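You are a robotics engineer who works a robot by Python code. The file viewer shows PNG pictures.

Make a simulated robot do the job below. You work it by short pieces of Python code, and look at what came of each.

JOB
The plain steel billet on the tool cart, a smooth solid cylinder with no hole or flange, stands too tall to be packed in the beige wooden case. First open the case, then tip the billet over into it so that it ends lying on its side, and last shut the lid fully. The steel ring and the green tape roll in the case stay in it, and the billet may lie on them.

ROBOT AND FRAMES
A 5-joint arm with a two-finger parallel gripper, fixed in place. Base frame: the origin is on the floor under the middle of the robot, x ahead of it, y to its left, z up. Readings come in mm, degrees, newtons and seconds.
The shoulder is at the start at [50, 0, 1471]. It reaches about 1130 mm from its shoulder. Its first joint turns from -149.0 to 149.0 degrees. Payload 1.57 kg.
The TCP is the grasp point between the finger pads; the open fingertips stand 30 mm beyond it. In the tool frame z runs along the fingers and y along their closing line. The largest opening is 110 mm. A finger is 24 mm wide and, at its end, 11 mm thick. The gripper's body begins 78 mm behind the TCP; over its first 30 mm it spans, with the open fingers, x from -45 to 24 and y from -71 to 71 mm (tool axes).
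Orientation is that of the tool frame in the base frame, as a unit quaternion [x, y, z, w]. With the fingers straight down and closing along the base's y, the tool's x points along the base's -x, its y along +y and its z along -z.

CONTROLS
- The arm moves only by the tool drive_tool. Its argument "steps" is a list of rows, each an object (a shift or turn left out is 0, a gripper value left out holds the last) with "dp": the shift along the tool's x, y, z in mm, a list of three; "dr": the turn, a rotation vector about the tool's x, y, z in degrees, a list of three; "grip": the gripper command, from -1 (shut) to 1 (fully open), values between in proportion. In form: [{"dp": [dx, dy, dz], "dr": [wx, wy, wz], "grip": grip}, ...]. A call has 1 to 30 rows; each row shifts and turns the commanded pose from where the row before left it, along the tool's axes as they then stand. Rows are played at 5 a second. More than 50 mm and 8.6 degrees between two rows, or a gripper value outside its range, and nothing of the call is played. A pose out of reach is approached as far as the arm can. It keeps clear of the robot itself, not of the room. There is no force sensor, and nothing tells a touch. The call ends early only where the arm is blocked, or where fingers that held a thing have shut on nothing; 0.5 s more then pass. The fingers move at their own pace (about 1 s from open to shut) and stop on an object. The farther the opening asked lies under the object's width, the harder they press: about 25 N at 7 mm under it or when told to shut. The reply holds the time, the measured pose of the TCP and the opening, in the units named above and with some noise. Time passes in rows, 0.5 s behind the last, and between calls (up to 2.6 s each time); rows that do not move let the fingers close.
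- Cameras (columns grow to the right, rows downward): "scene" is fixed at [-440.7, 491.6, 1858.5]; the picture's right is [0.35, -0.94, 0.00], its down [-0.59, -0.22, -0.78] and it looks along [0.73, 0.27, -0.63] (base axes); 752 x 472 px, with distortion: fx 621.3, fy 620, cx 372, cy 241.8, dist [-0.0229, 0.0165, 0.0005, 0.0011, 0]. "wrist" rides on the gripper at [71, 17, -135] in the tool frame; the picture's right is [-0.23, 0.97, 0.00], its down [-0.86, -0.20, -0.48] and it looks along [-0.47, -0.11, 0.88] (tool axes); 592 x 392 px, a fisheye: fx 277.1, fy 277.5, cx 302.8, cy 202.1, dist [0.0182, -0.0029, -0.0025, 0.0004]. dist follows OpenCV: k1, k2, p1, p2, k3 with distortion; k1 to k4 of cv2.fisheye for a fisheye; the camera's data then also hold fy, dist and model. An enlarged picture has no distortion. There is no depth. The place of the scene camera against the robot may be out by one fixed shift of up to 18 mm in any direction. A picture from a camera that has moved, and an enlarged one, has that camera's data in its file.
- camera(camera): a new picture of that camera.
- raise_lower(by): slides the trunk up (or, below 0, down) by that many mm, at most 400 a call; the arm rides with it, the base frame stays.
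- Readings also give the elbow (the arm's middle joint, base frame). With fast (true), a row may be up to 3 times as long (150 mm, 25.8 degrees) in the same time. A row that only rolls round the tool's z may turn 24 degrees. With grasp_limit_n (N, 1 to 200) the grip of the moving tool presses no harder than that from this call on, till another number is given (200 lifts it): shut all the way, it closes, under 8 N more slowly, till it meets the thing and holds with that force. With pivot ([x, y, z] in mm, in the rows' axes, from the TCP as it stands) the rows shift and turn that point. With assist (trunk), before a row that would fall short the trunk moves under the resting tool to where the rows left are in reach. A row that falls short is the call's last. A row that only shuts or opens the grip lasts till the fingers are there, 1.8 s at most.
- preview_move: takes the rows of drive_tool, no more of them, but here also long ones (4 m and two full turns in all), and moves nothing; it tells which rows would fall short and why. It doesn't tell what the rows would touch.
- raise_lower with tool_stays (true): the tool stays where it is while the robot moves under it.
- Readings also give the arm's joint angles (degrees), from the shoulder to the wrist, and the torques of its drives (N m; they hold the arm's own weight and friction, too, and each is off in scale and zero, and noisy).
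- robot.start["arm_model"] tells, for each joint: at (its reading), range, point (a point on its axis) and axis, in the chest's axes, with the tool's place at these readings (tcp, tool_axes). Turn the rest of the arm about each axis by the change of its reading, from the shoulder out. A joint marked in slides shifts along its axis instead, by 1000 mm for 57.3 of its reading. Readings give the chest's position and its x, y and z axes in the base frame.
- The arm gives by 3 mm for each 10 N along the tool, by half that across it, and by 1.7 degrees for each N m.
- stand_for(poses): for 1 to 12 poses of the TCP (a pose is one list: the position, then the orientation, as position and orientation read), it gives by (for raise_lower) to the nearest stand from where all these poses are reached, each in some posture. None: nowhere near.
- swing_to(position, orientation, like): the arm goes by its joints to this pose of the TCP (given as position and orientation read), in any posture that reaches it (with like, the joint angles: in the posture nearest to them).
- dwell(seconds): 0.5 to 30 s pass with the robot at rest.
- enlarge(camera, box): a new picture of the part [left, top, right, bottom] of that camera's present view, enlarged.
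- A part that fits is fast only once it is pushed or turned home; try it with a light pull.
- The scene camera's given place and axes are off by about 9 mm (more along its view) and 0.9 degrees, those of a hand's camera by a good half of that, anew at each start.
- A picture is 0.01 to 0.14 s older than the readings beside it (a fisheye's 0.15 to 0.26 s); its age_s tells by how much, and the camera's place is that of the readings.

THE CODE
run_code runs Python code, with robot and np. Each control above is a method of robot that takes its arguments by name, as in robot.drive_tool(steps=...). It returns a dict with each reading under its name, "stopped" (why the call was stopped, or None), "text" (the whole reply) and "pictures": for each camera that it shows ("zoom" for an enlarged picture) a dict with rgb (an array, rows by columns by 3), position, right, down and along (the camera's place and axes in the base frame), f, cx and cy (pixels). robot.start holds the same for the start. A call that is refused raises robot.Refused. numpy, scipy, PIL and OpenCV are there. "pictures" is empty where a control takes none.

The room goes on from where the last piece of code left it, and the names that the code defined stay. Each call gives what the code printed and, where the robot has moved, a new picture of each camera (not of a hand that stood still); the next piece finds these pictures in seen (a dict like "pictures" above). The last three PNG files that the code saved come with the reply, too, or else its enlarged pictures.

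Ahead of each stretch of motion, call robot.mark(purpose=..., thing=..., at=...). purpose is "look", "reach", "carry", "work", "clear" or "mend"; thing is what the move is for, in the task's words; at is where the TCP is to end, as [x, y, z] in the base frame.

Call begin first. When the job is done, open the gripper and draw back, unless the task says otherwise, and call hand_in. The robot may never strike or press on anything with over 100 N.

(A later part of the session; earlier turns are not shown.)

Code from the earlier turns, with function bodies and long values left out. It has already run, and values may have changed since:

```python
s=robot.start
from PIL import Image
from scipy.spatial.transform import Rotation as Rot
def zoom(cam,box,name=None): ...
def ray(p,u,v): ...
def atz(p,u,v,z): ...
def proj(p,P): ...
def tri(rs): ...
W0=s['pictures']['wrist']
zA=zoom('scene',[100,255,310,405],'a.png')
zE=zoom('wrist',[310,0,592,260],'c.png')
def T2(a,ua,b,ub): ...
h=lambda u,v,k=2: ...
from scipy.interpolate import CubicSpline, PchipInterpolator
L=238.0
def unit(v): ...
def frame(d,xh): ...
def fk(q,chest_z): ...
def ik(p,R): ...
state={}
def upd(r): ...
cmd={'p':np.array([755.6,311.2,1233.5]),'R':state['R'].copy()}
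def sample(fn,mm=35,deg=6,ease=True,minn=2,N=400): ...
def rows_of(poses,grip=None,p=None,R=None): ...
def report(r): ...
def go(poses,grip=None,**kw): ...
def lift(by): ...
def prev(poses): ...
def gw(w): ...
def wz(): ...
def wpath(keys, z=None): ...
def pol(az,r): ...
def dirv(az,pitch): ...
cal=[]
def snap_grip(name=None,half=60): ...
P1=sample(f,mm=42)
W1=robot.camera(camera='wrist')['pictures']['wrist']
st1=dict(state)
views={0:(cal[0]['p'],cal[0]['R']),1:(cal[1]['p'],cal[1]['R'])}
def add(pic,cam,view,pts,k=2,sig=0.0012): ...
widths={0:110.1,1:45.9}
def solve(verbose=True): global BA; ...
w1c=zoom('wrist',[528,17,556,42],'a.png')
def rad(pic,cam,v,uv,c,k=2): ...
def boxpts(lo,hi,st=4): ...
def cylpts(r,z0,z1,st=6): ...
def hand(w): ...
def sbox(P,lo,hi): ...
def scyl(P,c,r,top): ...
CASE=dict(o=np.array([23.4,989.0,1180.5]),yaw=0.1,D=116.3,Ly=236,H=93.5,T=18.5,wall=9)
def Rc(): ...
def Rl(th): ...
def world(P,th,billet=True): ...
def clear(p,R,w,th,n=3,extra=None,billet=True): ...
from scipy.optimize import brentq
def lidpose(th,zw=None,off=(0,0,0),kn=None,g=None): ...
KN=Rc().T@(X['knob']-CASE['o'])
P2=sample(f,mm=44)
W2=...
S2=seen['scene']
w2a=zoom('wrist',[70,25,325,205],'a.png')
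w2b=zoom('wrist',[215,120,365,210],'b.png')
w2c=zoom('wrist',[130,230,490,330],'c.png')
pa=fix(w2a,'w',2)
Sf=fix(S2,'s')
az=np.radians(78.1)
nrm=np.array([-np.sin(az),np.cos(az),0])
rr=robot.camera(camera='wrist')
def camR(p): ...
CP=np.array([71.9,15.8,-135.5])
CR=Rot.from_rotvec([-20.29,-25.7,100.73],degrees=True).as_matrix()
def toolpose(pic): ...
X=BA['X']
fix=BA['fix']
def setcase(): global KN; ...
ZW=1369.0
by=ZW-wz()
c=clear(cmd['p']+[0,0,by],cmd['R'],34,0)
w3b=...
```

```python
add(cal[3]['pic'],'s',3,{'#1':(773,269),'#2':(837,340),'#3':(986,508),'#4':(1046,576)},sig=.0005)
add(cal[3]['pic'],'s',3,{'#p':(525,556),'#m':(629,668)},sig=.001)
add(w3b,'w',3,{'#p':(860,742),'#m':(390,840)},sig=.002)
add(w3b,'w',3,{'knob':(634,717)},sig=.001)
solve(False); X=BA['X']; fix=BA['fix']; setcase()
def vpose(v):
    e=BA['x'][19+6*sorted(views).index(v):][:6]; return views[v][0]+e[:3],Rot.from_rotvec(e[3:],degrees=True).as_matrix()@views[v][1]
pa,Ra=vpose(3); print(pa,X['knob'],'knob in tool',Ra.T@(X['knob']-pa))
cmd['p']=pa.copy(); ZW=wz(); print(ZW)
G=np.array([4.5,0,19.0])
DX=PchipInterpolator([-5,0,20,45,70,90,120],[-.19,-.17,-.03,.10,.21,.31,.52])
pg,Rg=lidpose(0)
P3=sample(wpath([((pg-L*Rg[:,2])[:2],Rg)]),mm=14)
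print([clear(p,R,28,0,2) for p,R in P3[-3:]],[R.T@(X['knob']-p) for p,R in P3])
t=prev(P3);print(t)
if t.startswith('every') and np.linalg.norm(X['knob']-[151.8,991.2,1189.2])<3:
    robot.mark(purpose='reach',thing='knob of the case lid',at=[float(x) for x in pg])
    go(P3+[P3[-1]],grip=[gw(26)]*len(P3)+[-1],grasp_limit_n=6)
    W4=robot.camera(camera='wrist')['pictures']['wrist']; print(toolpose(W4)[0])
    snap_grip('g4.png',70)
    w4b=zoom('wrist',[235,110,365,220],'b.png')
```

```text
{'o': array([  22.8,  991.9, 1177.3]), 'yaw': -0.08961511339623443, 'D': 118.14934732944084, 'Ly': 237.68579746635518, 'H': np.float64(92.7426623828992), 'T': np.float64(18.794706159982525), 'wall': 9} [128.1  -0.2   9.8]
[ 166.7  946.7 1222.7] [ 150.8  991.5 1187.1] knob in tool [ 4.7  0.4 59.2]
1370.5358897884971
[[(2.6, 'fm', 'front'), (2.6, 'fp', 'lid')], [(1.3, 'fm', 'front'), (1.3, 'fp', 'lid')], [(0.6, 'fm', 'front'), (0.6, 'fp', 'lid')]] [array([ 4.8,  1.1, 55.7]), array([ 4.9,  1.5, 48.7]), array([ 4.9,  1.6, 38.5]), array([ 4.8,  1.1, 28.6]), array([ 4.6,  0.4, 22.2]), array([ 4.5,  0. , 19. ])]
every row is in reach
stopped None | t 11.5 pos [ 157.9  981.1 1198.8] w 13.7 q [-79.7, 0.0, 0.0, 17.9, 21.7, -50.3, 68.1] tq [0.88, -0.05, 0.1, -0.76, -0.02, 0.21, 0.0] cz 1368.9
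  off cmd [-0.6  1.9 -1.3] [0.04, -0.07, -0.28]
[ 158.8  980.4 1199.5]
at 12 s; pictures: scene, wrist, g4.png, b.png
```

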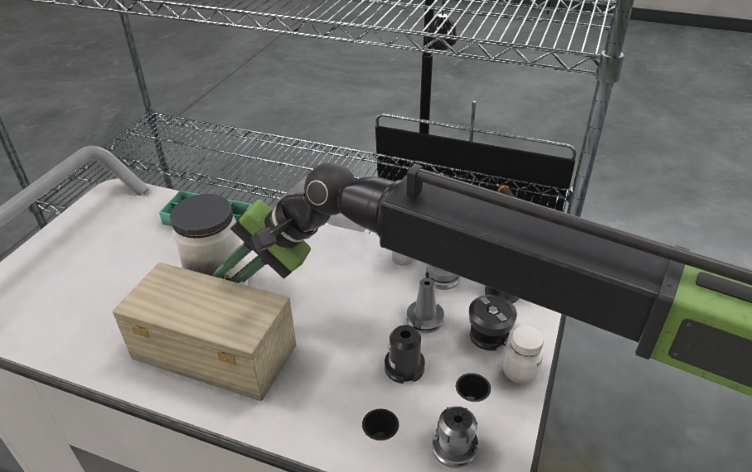

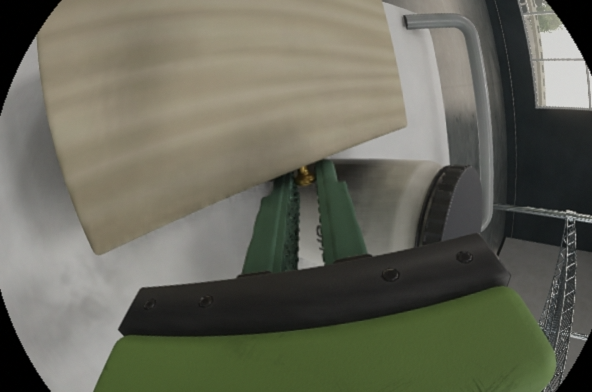

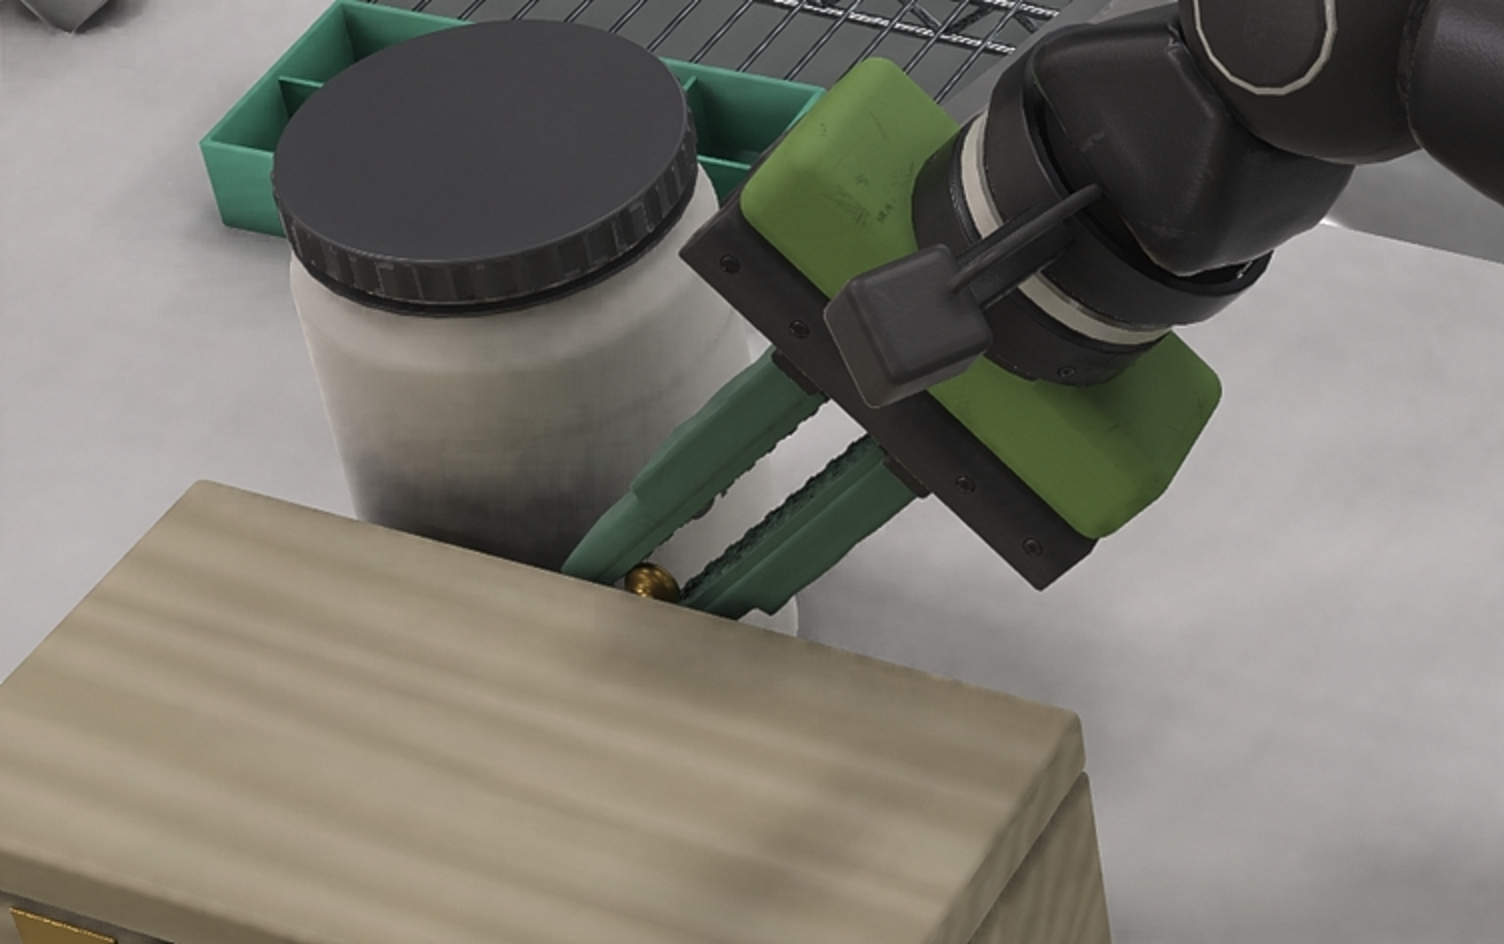

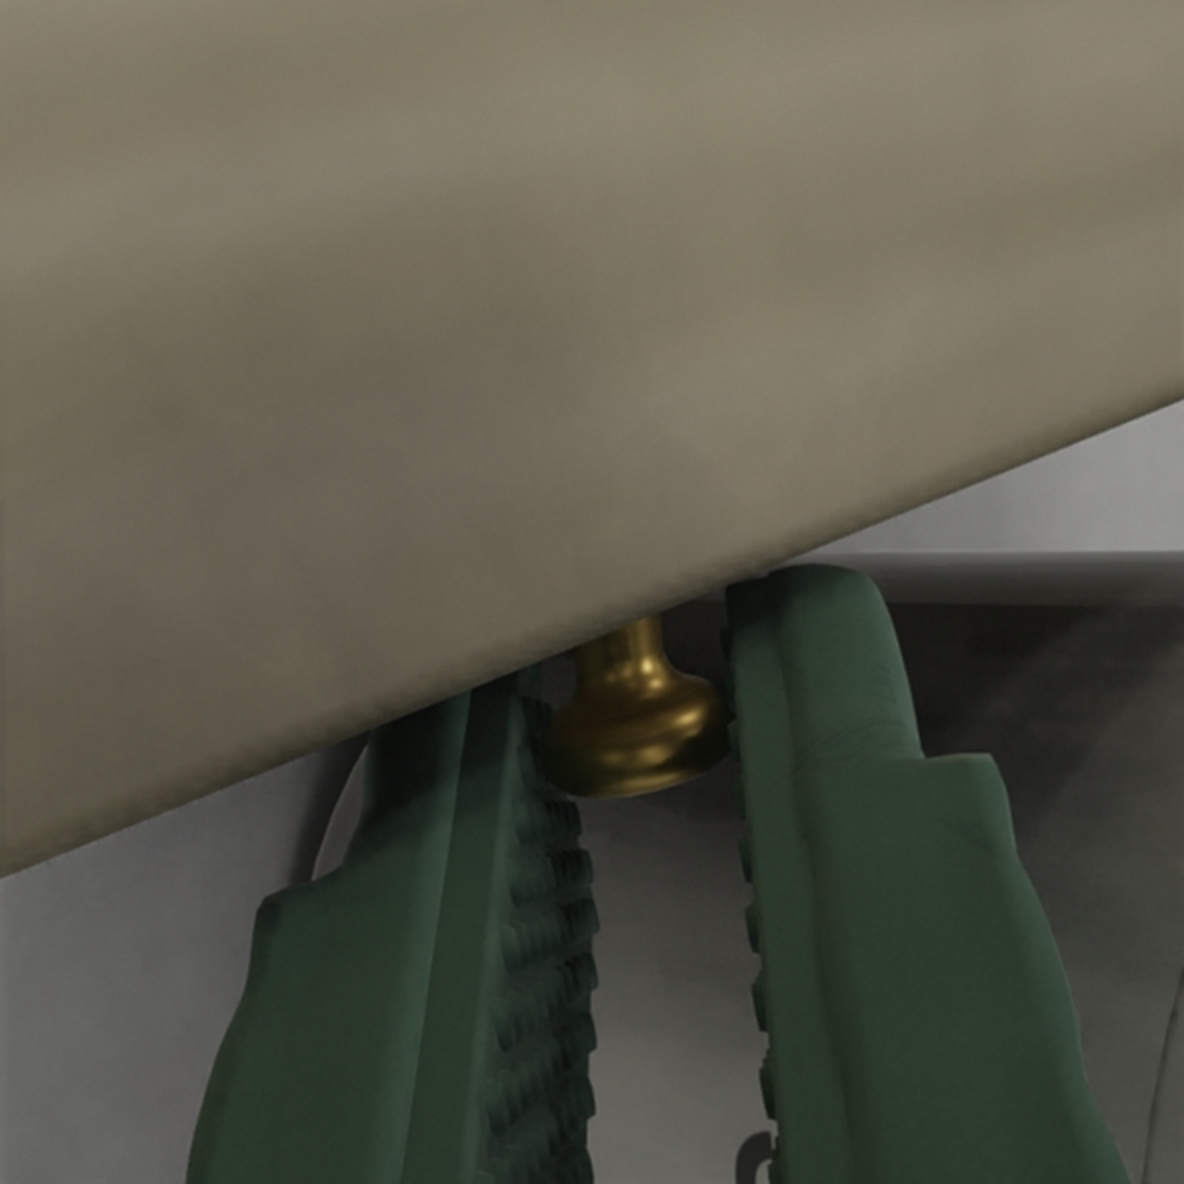

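```python
P4=sample(lambda u:lidpose(55*u),mm=11,deg=5)
t=prev(P4);print(len(P4),t)
if t.startswith('every'):
    robot.mark(purpose='work',thing='lid of the wooden case',at=[float(x) for x in lidpose(100)[0]])
    go(P4)
    W5=robot.camera(camera='wrist')['pictures']['wrist']; print(toolpose(W5)[0])
    snap_grip('g5.png',70)
    w5b=zoom('wrist',[235,110,365,220],'b.png')
    z5=zoom('scene',[60,190,330,405],'c.png')
```

```text
18 every row is in reach
stopped None | t 15.6 pos [  88.8  975.3 1297. ] w 13.7 q [-89.6, 0.0, 0.0, 13.2, -24.7, -19.4, 61.0] tq [-1.73, -0.11, 0.1, -0.56, 0.01, 0.51, -0.04] cz 1368.4
  off cmd [ 0.6  0.8 -0.2] [0.32, -0.3, -0.04]
[  89.3  974.2 1299.2]
at 16 s; pictures: scene, wrist, g5.png, b.png, c.png
```

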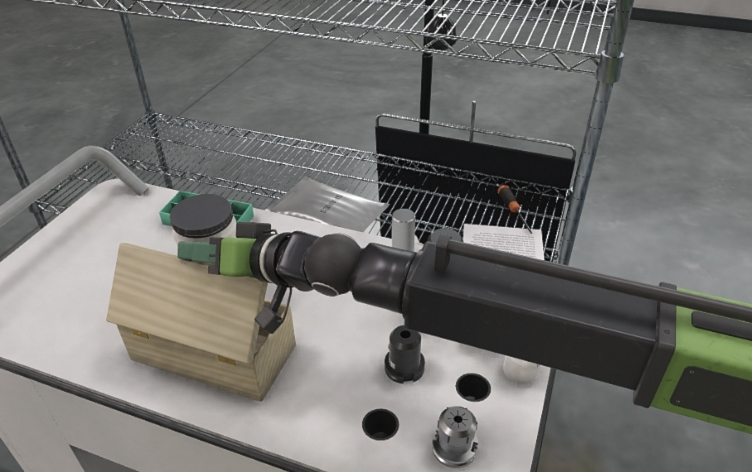

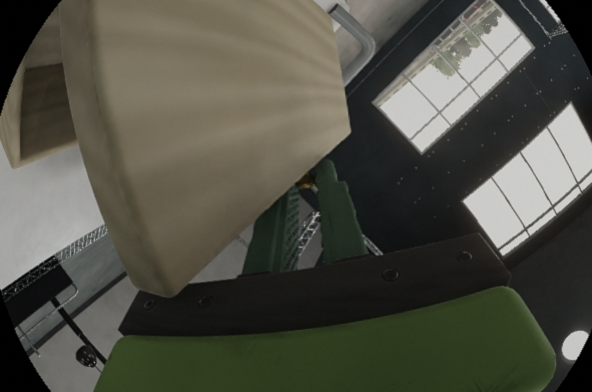

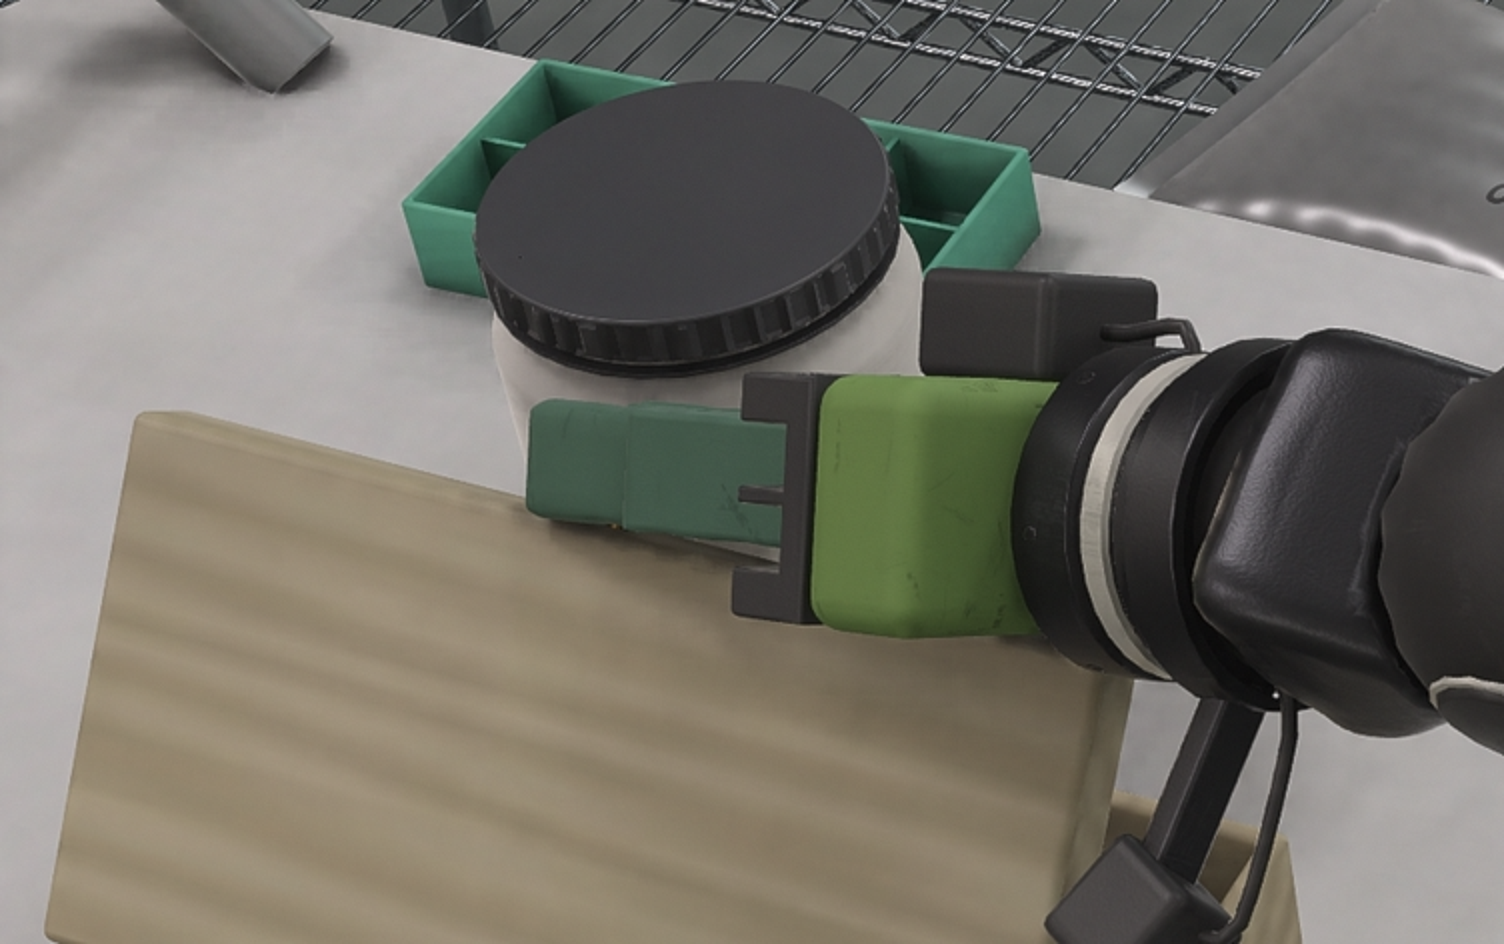

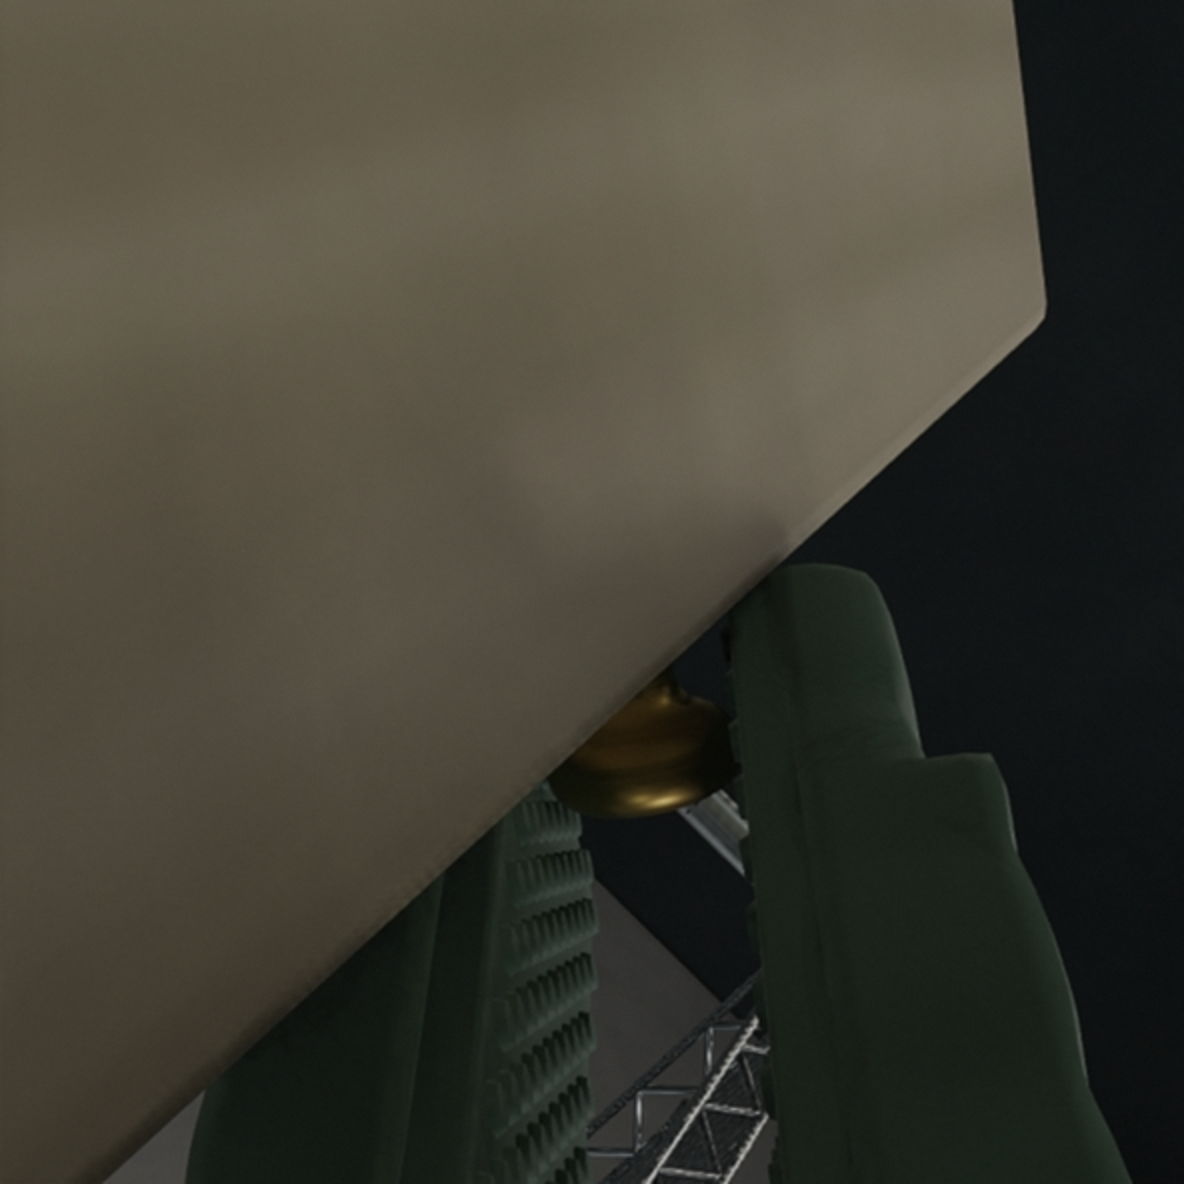

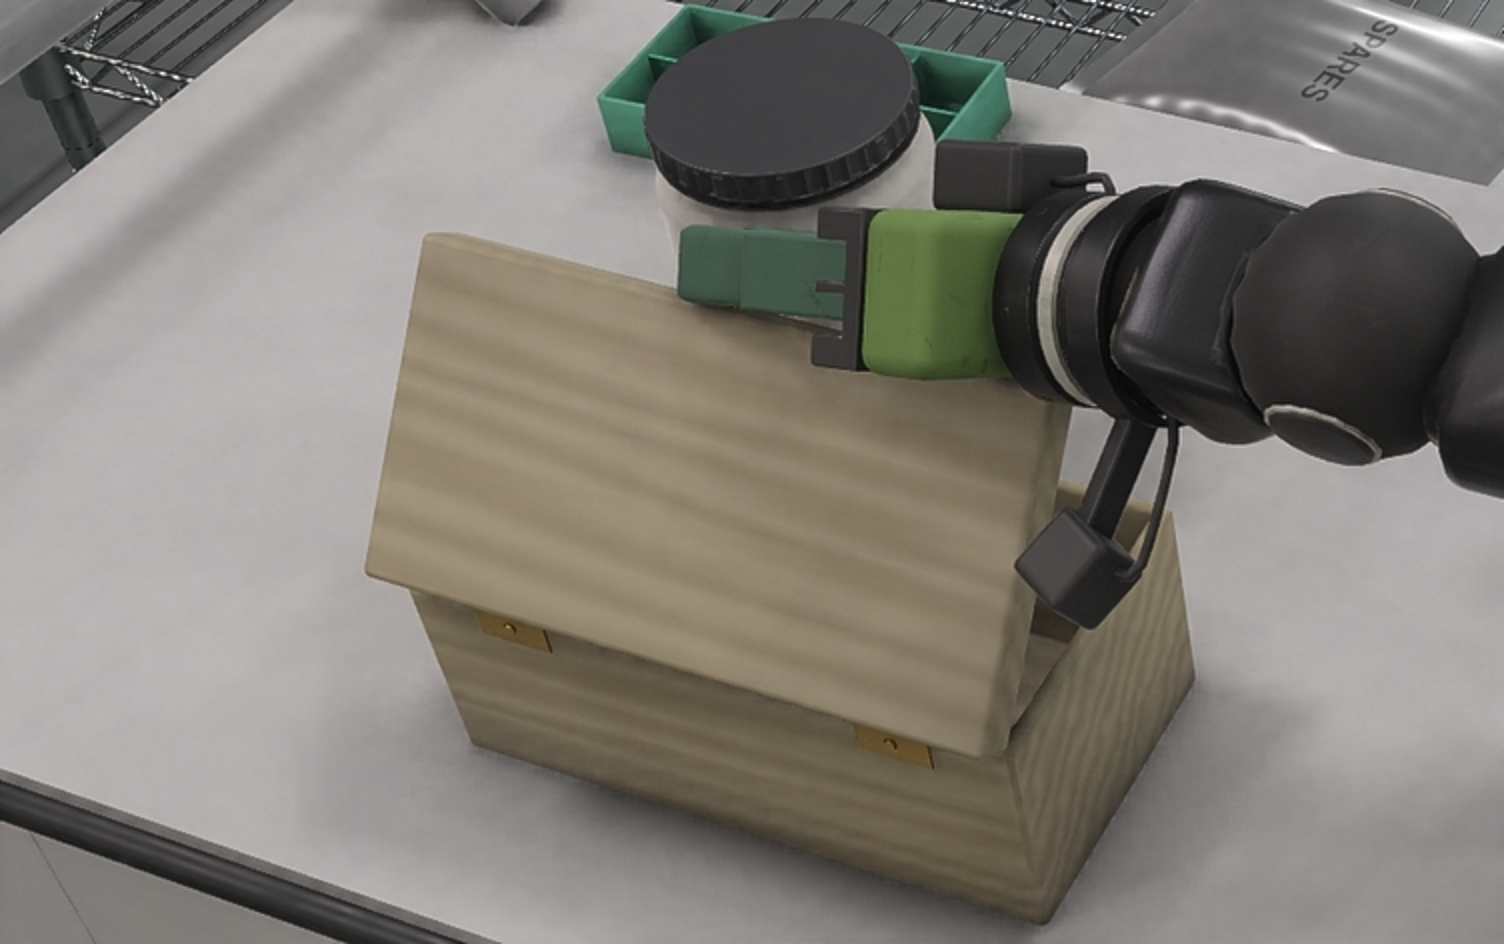

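```python
def aty(p,uv,y,k=2):
    o,d=ray(p,*h(*uv,k)); return o+d*(y-o[1])/d[1]
p5=fix(z5,'s'); p0=fix(zA,'s')
A=np.array([aty(p0,(168,351),X['t_hf'][1]),aty(p0,(466,42),X['t_ff'][1]),aty(p0,(1050,612),X['t_hn'][1])])
B=np.array([aty(p5,(364,574),X['t_hf'][1]),aty(p5,(424,235),X['t_ff'][1]),aty(p5,(982,757),X['t_hn'][1])])
print(A,B)
a=A[:,0]+1j*A[:,2]; b=B[:,0]+1j*B[:,2]; r_=np.vdot(a-a.mean(),b-b.mean()); r_/=abs(r_)
print(np.degrees(np.angle(r_)),(b.mean()-r_*a.mean())/(1-r_),CASE['o'])
zt=CASE['o'][2]-CASE['H']
for u0,u5 in [((1112,917),(1046,926)),((1329,567),(1196,678)),((290,652),(474,744))]: print(atz(p0,*h(*u0),zt),atz(p5,*h(*u5),zt))
for u0,u5 in [((886,656),(891,744)),((344,487),(511,628))]: print(atz(p0,*h(*u0),1167),atz(p5,*h(*u5),1167))
```

```text
[[  23.  1111.  1195.9]
 [ 140.8 1110.  1196.5]
 [  23.7  872.8 1195.3]] [[   7.  1111.  1190.1]
 [  77.9 1110.  1284.5]
 [   7.9  872.8 1191.2]]
52.6950843356817 (20.445878298711257+1177.0412476094007j) [  22.8  991.9 1177.3]
[  22.9  872.9 1084.6] [  22.1  873.3 1084.6]
[ 139.7  871.9 1084.6] [ 140.3  873.6 1084.6]
[  23.3 1111.7 1084.6] [  21.5 1110.7 1084.6]
[  19.3  917.4 1167. ] [  18.9  916.8 1167. ]
[  20.3 1067.4 1167. ] [  18.9 1066.9 1167. ]
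at 16 s; pictures: none, as the robot has not moved
```

```python
HO=np.array([-2.0,0,0.0])  # hinge from the back seam, case axes
CASE['o']=CASE['o']+[-0.7,0,0]; CASE['yaw']+=0.3
def hinge(): return CASE['o']+Rc()@HO
def lidpose(th,zw=None,off=(0,0,0),g=None):
    zw=ZW if zw is None else zw; g=G if g is None else g
    M=Rl(th); K=hinge()+M@(KN-HO)+np.array(off); a=M[:,0]; dx=float(DX(th))
    def mk(dz):
        R=frame([dx,np.sqrt(1-dx*dx-dz*dz),dz],-a); return K-R@g,R
    return mk(brentq(lambda dz:(lambda p,R:p[2]-L*R[2,2]-zw)(*mk(dz)),-.99*np.sqrt(1-dx*dx),.3))
_world=world
def world(P,th,billet=True):
    o=_world(P,th,billet); Ql=(P-hinge())@Rl(th)+HO
    o['lid']=sbox(Ql,[0,-CASE['Ly']/2,0],[CASE['D'],CASE['Ly']/2,CASE['T']])
    o['knob']=sbox(Ql,KN-[10,5,5],KN+[3,5,5]); return o
th0=54.0; e0=cmd['p']+cmd['R']@G-(hinge()+Rl(th0)@(KN-HO)); print(e0,Rl(th0).T@e0)
TH=99
P5=sample(lambda u:lidpose(th0+(TH-th0)*u,off=e0*max(.25,1-2.5*u)),mm=11,deg=5)
for th in (99,105,110,120): print(th,clear(*P5[-1],70,th,4))
t=prev(P5);print(len(P5),t)
if t.startswith('every'):
    robot.mark(purpose='work',thing='lid of the wooden case',at=[float(x) for x in P5[-1][0]])
    go(P5)
    W6=robot.camera(camera='wrist')['pictures']['wrist']; print(toolpose(W6)[0])
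    w6b=zoom('wrist',[235,110,365,220],'b.png')
    z6=zoom('scene',[30,215,310,410],'c.png')
```

```text
[-0.4 -0.3 -0.5] [-0.6 -0.3  0.1]
99 [(16.9, 'fm', 'lid'), (19.9, 'body', 'lid'), (21.0, 'fp', 'lid'), (28.5, 'fm', 'knob')]
105 [(8.9, 'fp', 'lid'), (15.7, 'fp', 'knob'), (20.6, 'body', 'lid'), (25.8, 'fm', 'lid')]
110 [(4.8, 'fp', 'lid'), (5.2, 'fp', 'knob'), (22.2, 'body', 'lid'), (30.9, 'cam', 'lid')]
120 [(2.6, 'fp', 'knob'), (7.4, 'fp', 'lid'), (25.4, 'cam', 'lid'), (27.9, 'body', 'lid')]
17 would fall short: row 10, 11, 12, 13, 14, 15, 16 (row 10: the arm would meet the robot's body; short by 7.0 mm and 3.0 degrees; no clear posture reaches the last pose from here; with assist the robot looks for a place from which the rows are in reach)
at 16 s; pictures: scene, wrist
```

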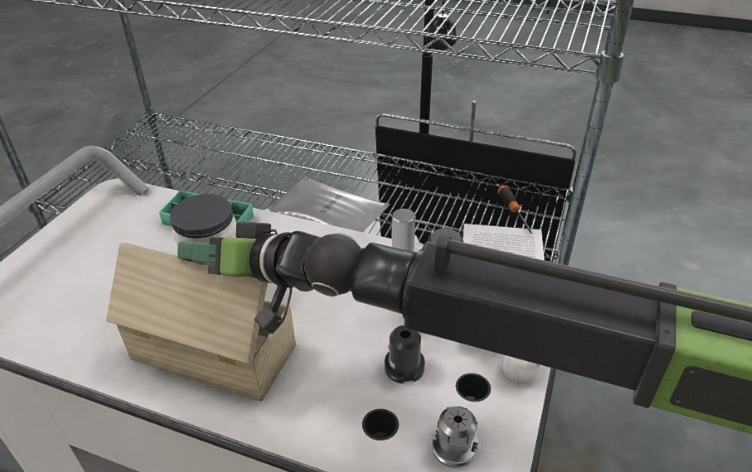

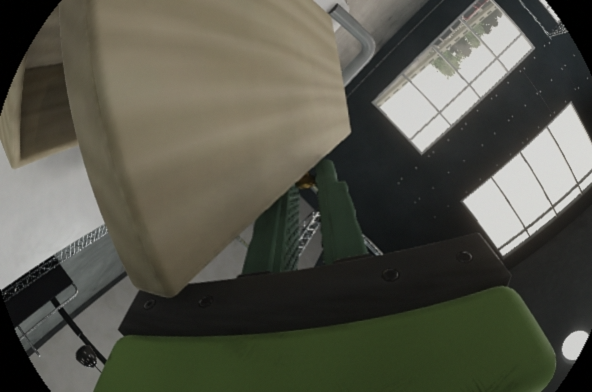

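```python
print([ik(*P)[0].round(1) for P in P5])
DXopen=DX
DX=PchipInterpolator([-5,0,20,45,55,70,85,99,115],[-.19,-.17,-.03,.10,float(DXopen(55)),.13,.06,-.01,-.13])
P5=sample(lambda u:lidpose(th0+(TH-th0)*u,off=e0*max(.25,1-2.5*u)),mm=10,deg=5)
for th in (55,65,75,85,92,99,105,110):
    p,R=lidpose(th); dl=Rl(th).T@R[:,2]
    print(th,p,ik(p,R),'delta %.0f eps %.0f'%(np.degrees(np.arcsin(-dl[0])),np.degrees(np.arctan2(-dl[2],dl[1]))),clear(p,R,14,th,7)[3:])
for th in (99,105,110,120): print(th,clear(*P5[-1],70,th,4))
print(len(P5),prev(P5))
```

```text
[np.float64(89.9), np.float64(90.4), np.float64(91.3), np.float64(92.1), np.float64(92.9), np.float64(93.7), np.float64(94.5), np.float64(95.3), np.float64(96.1), np.float64(96.9), np.float64(97.7), np.float64(98.5), np.float64(99.2), np.float64(100.0), np.float64(100.7), np.float64(101.2), np.float64(101.4)]
55 [  86.6  974.7 1298.7] [  89.8  750.6 1370.5  -25.2  -19.5   61.6] delta 9 eps 17 [(0.9, 'fp', 'knob'), (6.4, 'body', 'lid'), (31.2, 'neck', 'lid'), (40.9, 'cam', 'lid')]
65 [  65.6  974.5 1308.2] [  91.3  747.4 1370.5  -31.3  -17.8   57.7] delta 10 eps 14 [(0.9, 'fp', 'knob'), (8.0, 'body', 'lid'), (30.4, 'neck', 'lid'), (36.0, 'cam', 'lid')]
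75 [  43.4  974.3 1314.2] [  92.6  745.5 1370.5  -33.6  -16.5   49.9] delta 11 eps 10 [(1.2, 'fp', 'knob'), (10.0, 'body', 'lid'), (30.1, 'neck', 'lid'), (31.7, 'cam', 'lid')]
85 [  21.   974.2 1316.4] [  93.3  744.3 1370.5  -27.1  -14.8   33. ] delta 13 eps 5 [(1.6, 'fp', 'knob'), (12.3, 'body', 'lid'), (29.1, 'cam', 'lid'), (30.2, 'neck', 'lid')]
92 [   5.1  974.2 1315.7] [  94.   744.6 1370.5  -22.2  -14.4   20.8] delta 13 eps 1 [(1.9, 'fp', 'knob'), (13.4, 'body', 'lid'), (29.4, 'cam', 'lid'), (30.7, 'neck', 'lid')]
99 [ -10.5  974.2 1313.1] [  94.5  745.6 1370.5  -15.3  -14.5    6.5] delta 14 eps -3 [(1.8, 'fp', 'knob'), (14.0, 'body', 'lid'), (29.4, 'cam', 'lid'), (30.9, 'neck', 'lid')]
105 [ -23.3  974.2 1309.5] [  94.7  747.2 1370.5   -6.7  -15.    -8.5] delta 14 eps -7 [(1.5, 'fp', 'knob'), (13.8, 'body', 'lid'), (29.2, 'cam', 'lid'), (30.9, 'neck', 'lid')]
110 [ -33.6  974.3 1305.4] [  94.8  749.1 1370.5    1.5  -15.9  -22. ] delta 13 eps -10 [(1.2, 'fp', 'knob'), (13.1, 'body', 'lid'), (29.7, 'cam', 'lid'), (31.1, 'neck', 'lid')]
99 [(13.9, 'body', 'lid'), (24.7, 'fm', 'lid'), (26.0, 'fp', 'lid'), (29.5, 'cam', 'lid')]
105 [(14.2, 'fp', 'lid'), (14.6, 'body', 'lid'), (16.1, 'fp', 'knob'), (29.9, 'cam', 'lid')]
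110 [(5.0, 'fp', 'knob'), (6.9, 'fp', 'lid'), (16.2, 'body', 'lid'), (30.4, 'cam', 'lid')]
120 [(-0.9, 'fp', 'knob'), (8.2, 'fp', 'lid'), (22.0, 'body', 'lid'), (31.9, 'cam', 'lid')]
13 every row is in reach
at 16 s; pictures: scene, wrist
```

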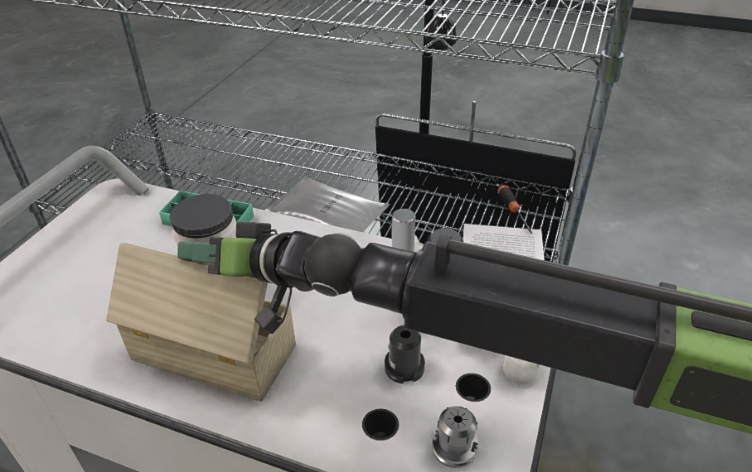

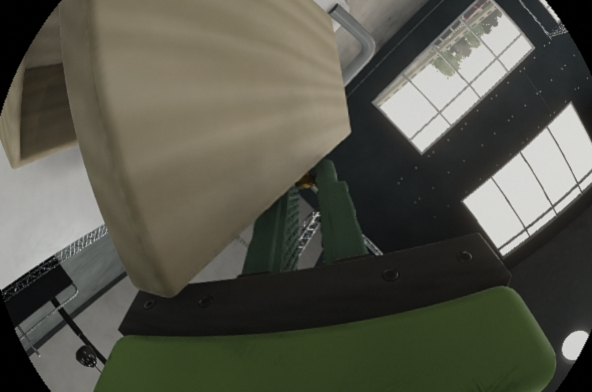

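```python
robot.mark(purpose='work',thing='lid of the wooden case',at=[float(x) for x in P5[-1][0]])
go(P5)
W6=robot.camera(camera='wrist')['pictures']['wrist']; print(toolpose(W6)[0])
Image.fromarray(W6['rgb']).resize((592*2,392*2),Image.LANCZOS).save('w6.png')
z6=zoom('scene',[30,215,310,410],'c.png')
```

```text
stopped None | t 18.6 pos [ -11.9  973.7 1314.1] w 13.7 q [-94.5, 0.0, 0.0, 12.9, -15.9, -13.6, 6.8] tq [1.85, -0.09, 0.15, -2.69, -0.07, -1.14, -0.03] cz 1368.3
  off cmd [-1.3 -0.4  1.1] [0.91, -0.34, 0.12]
[ -13.5  973.1 1315.3]
at 19 s; pictures: scene, wrist, w6.png, c.png
```

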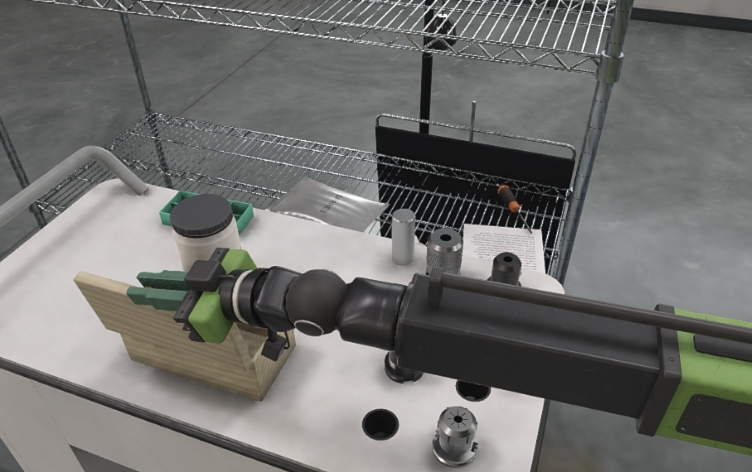

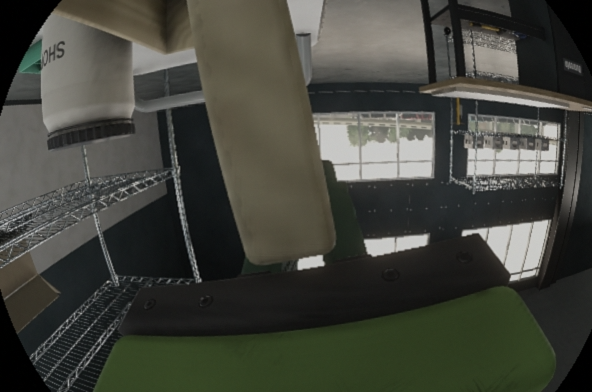

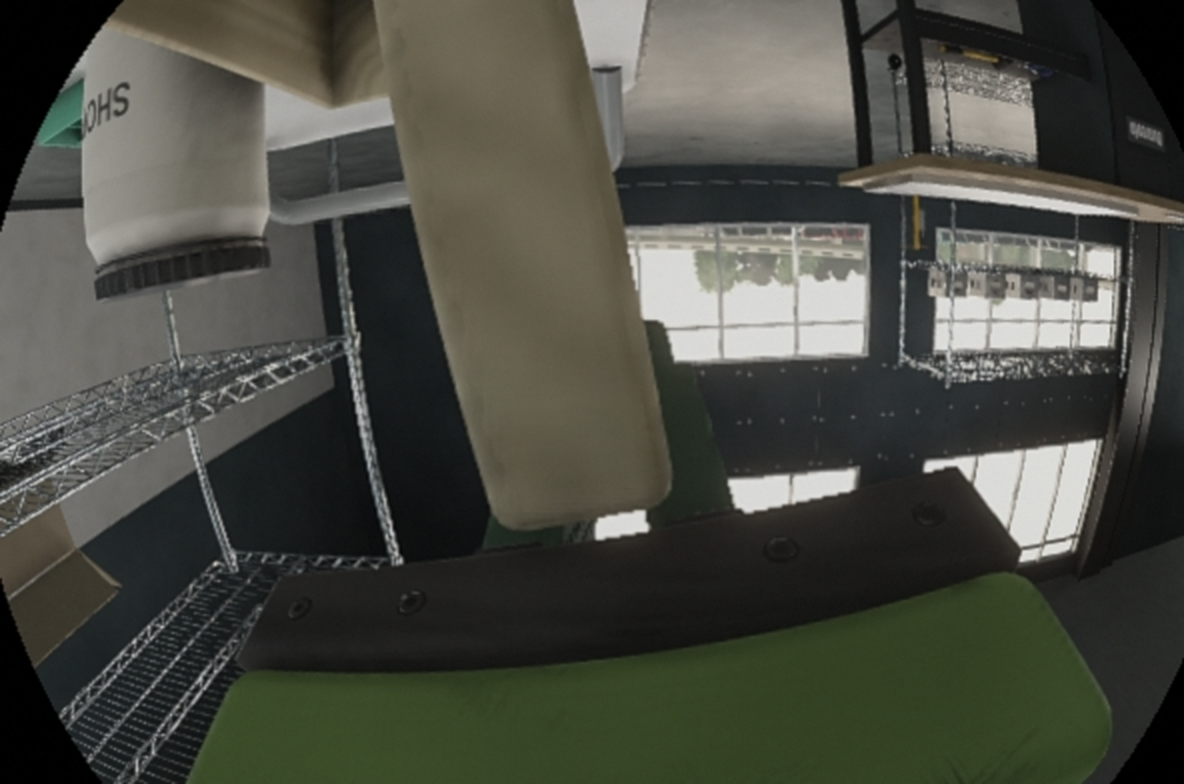

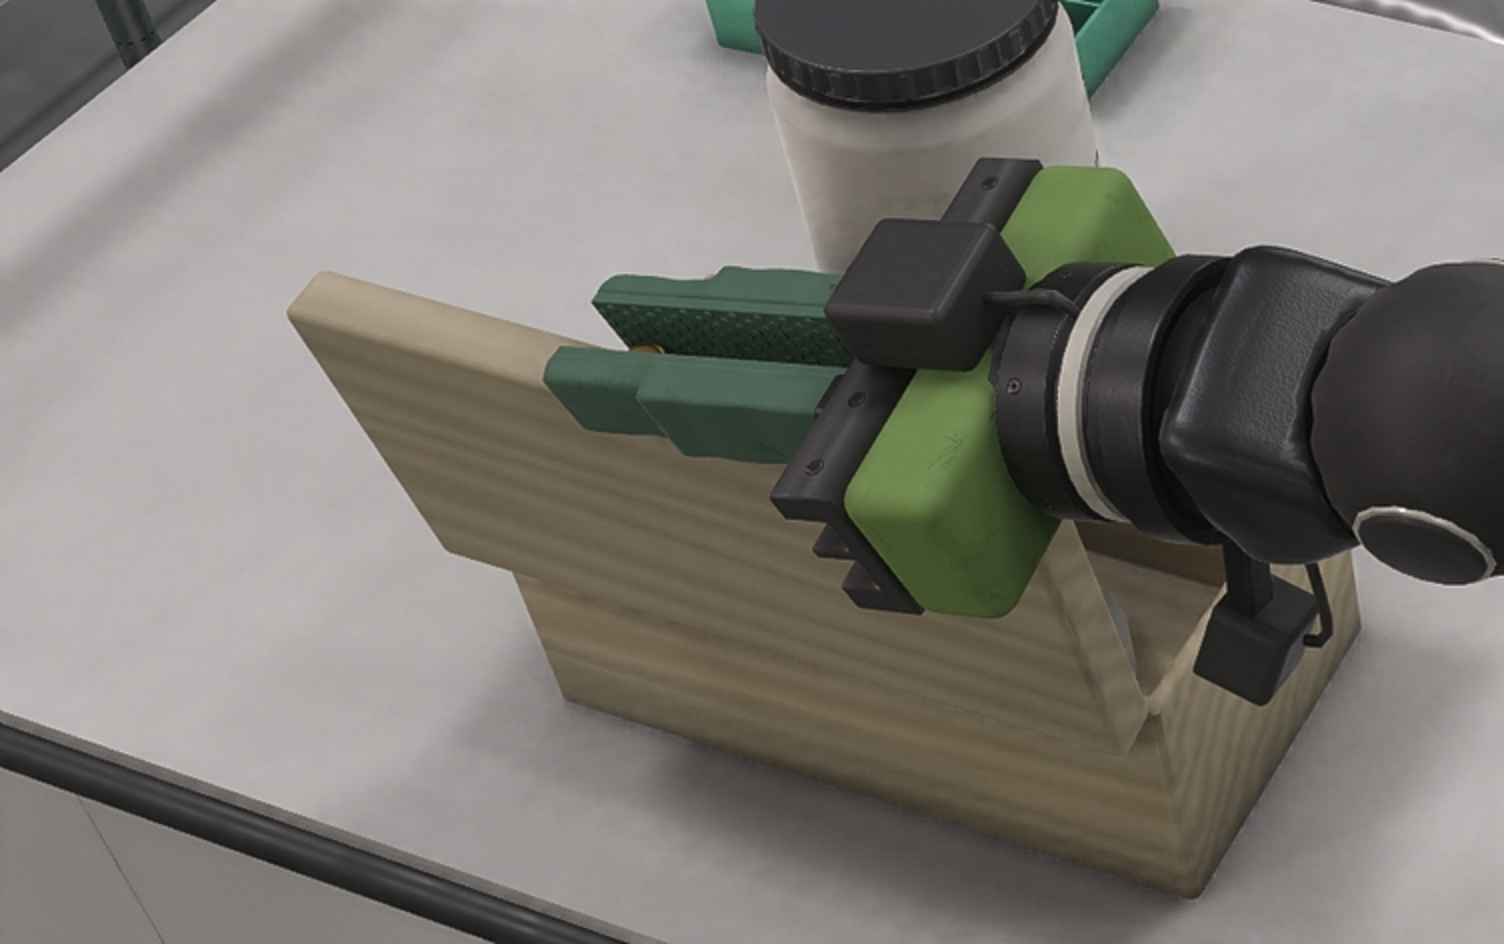

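```python
robot.mark(purpose='clear',thing='lid of the wooden case',at=[float(x) for x in cmd['p']])
Pn=[(cmd['p'],cmd['R'])]*4
go(Pn,grip=[gw(w) for w in (24,38,52,66)])
W7=robot.camera(camera='wrist')['pictures']['wrist']; print(toolpose(W7)[0])
Image.fromarray(W7['rgb']).resize((592*2,392*2),Image.LANCZOS).save('w7.png')
z7=zoom('scene',[30,215,310,410],'c.png')
```

```text
stopped None | t 20.4 pos [ -10.   973.8 1309.7] w 65.8 q [-94.5, 0.0, 0.0, 12.9, -15.8, -14.6, 7.1] tq [-0.26, -0.1, 0.15, 0.14, -0.07, 0.8, 0.01] cz 1369.2
  off cmd [ 0.6 -0.3 -3.3] [-0.04, 0.0, -0.29]
[ -12.4  974.  1312.6]
at 20 s; pictures: scene, wrist, w7.png, c.png
```

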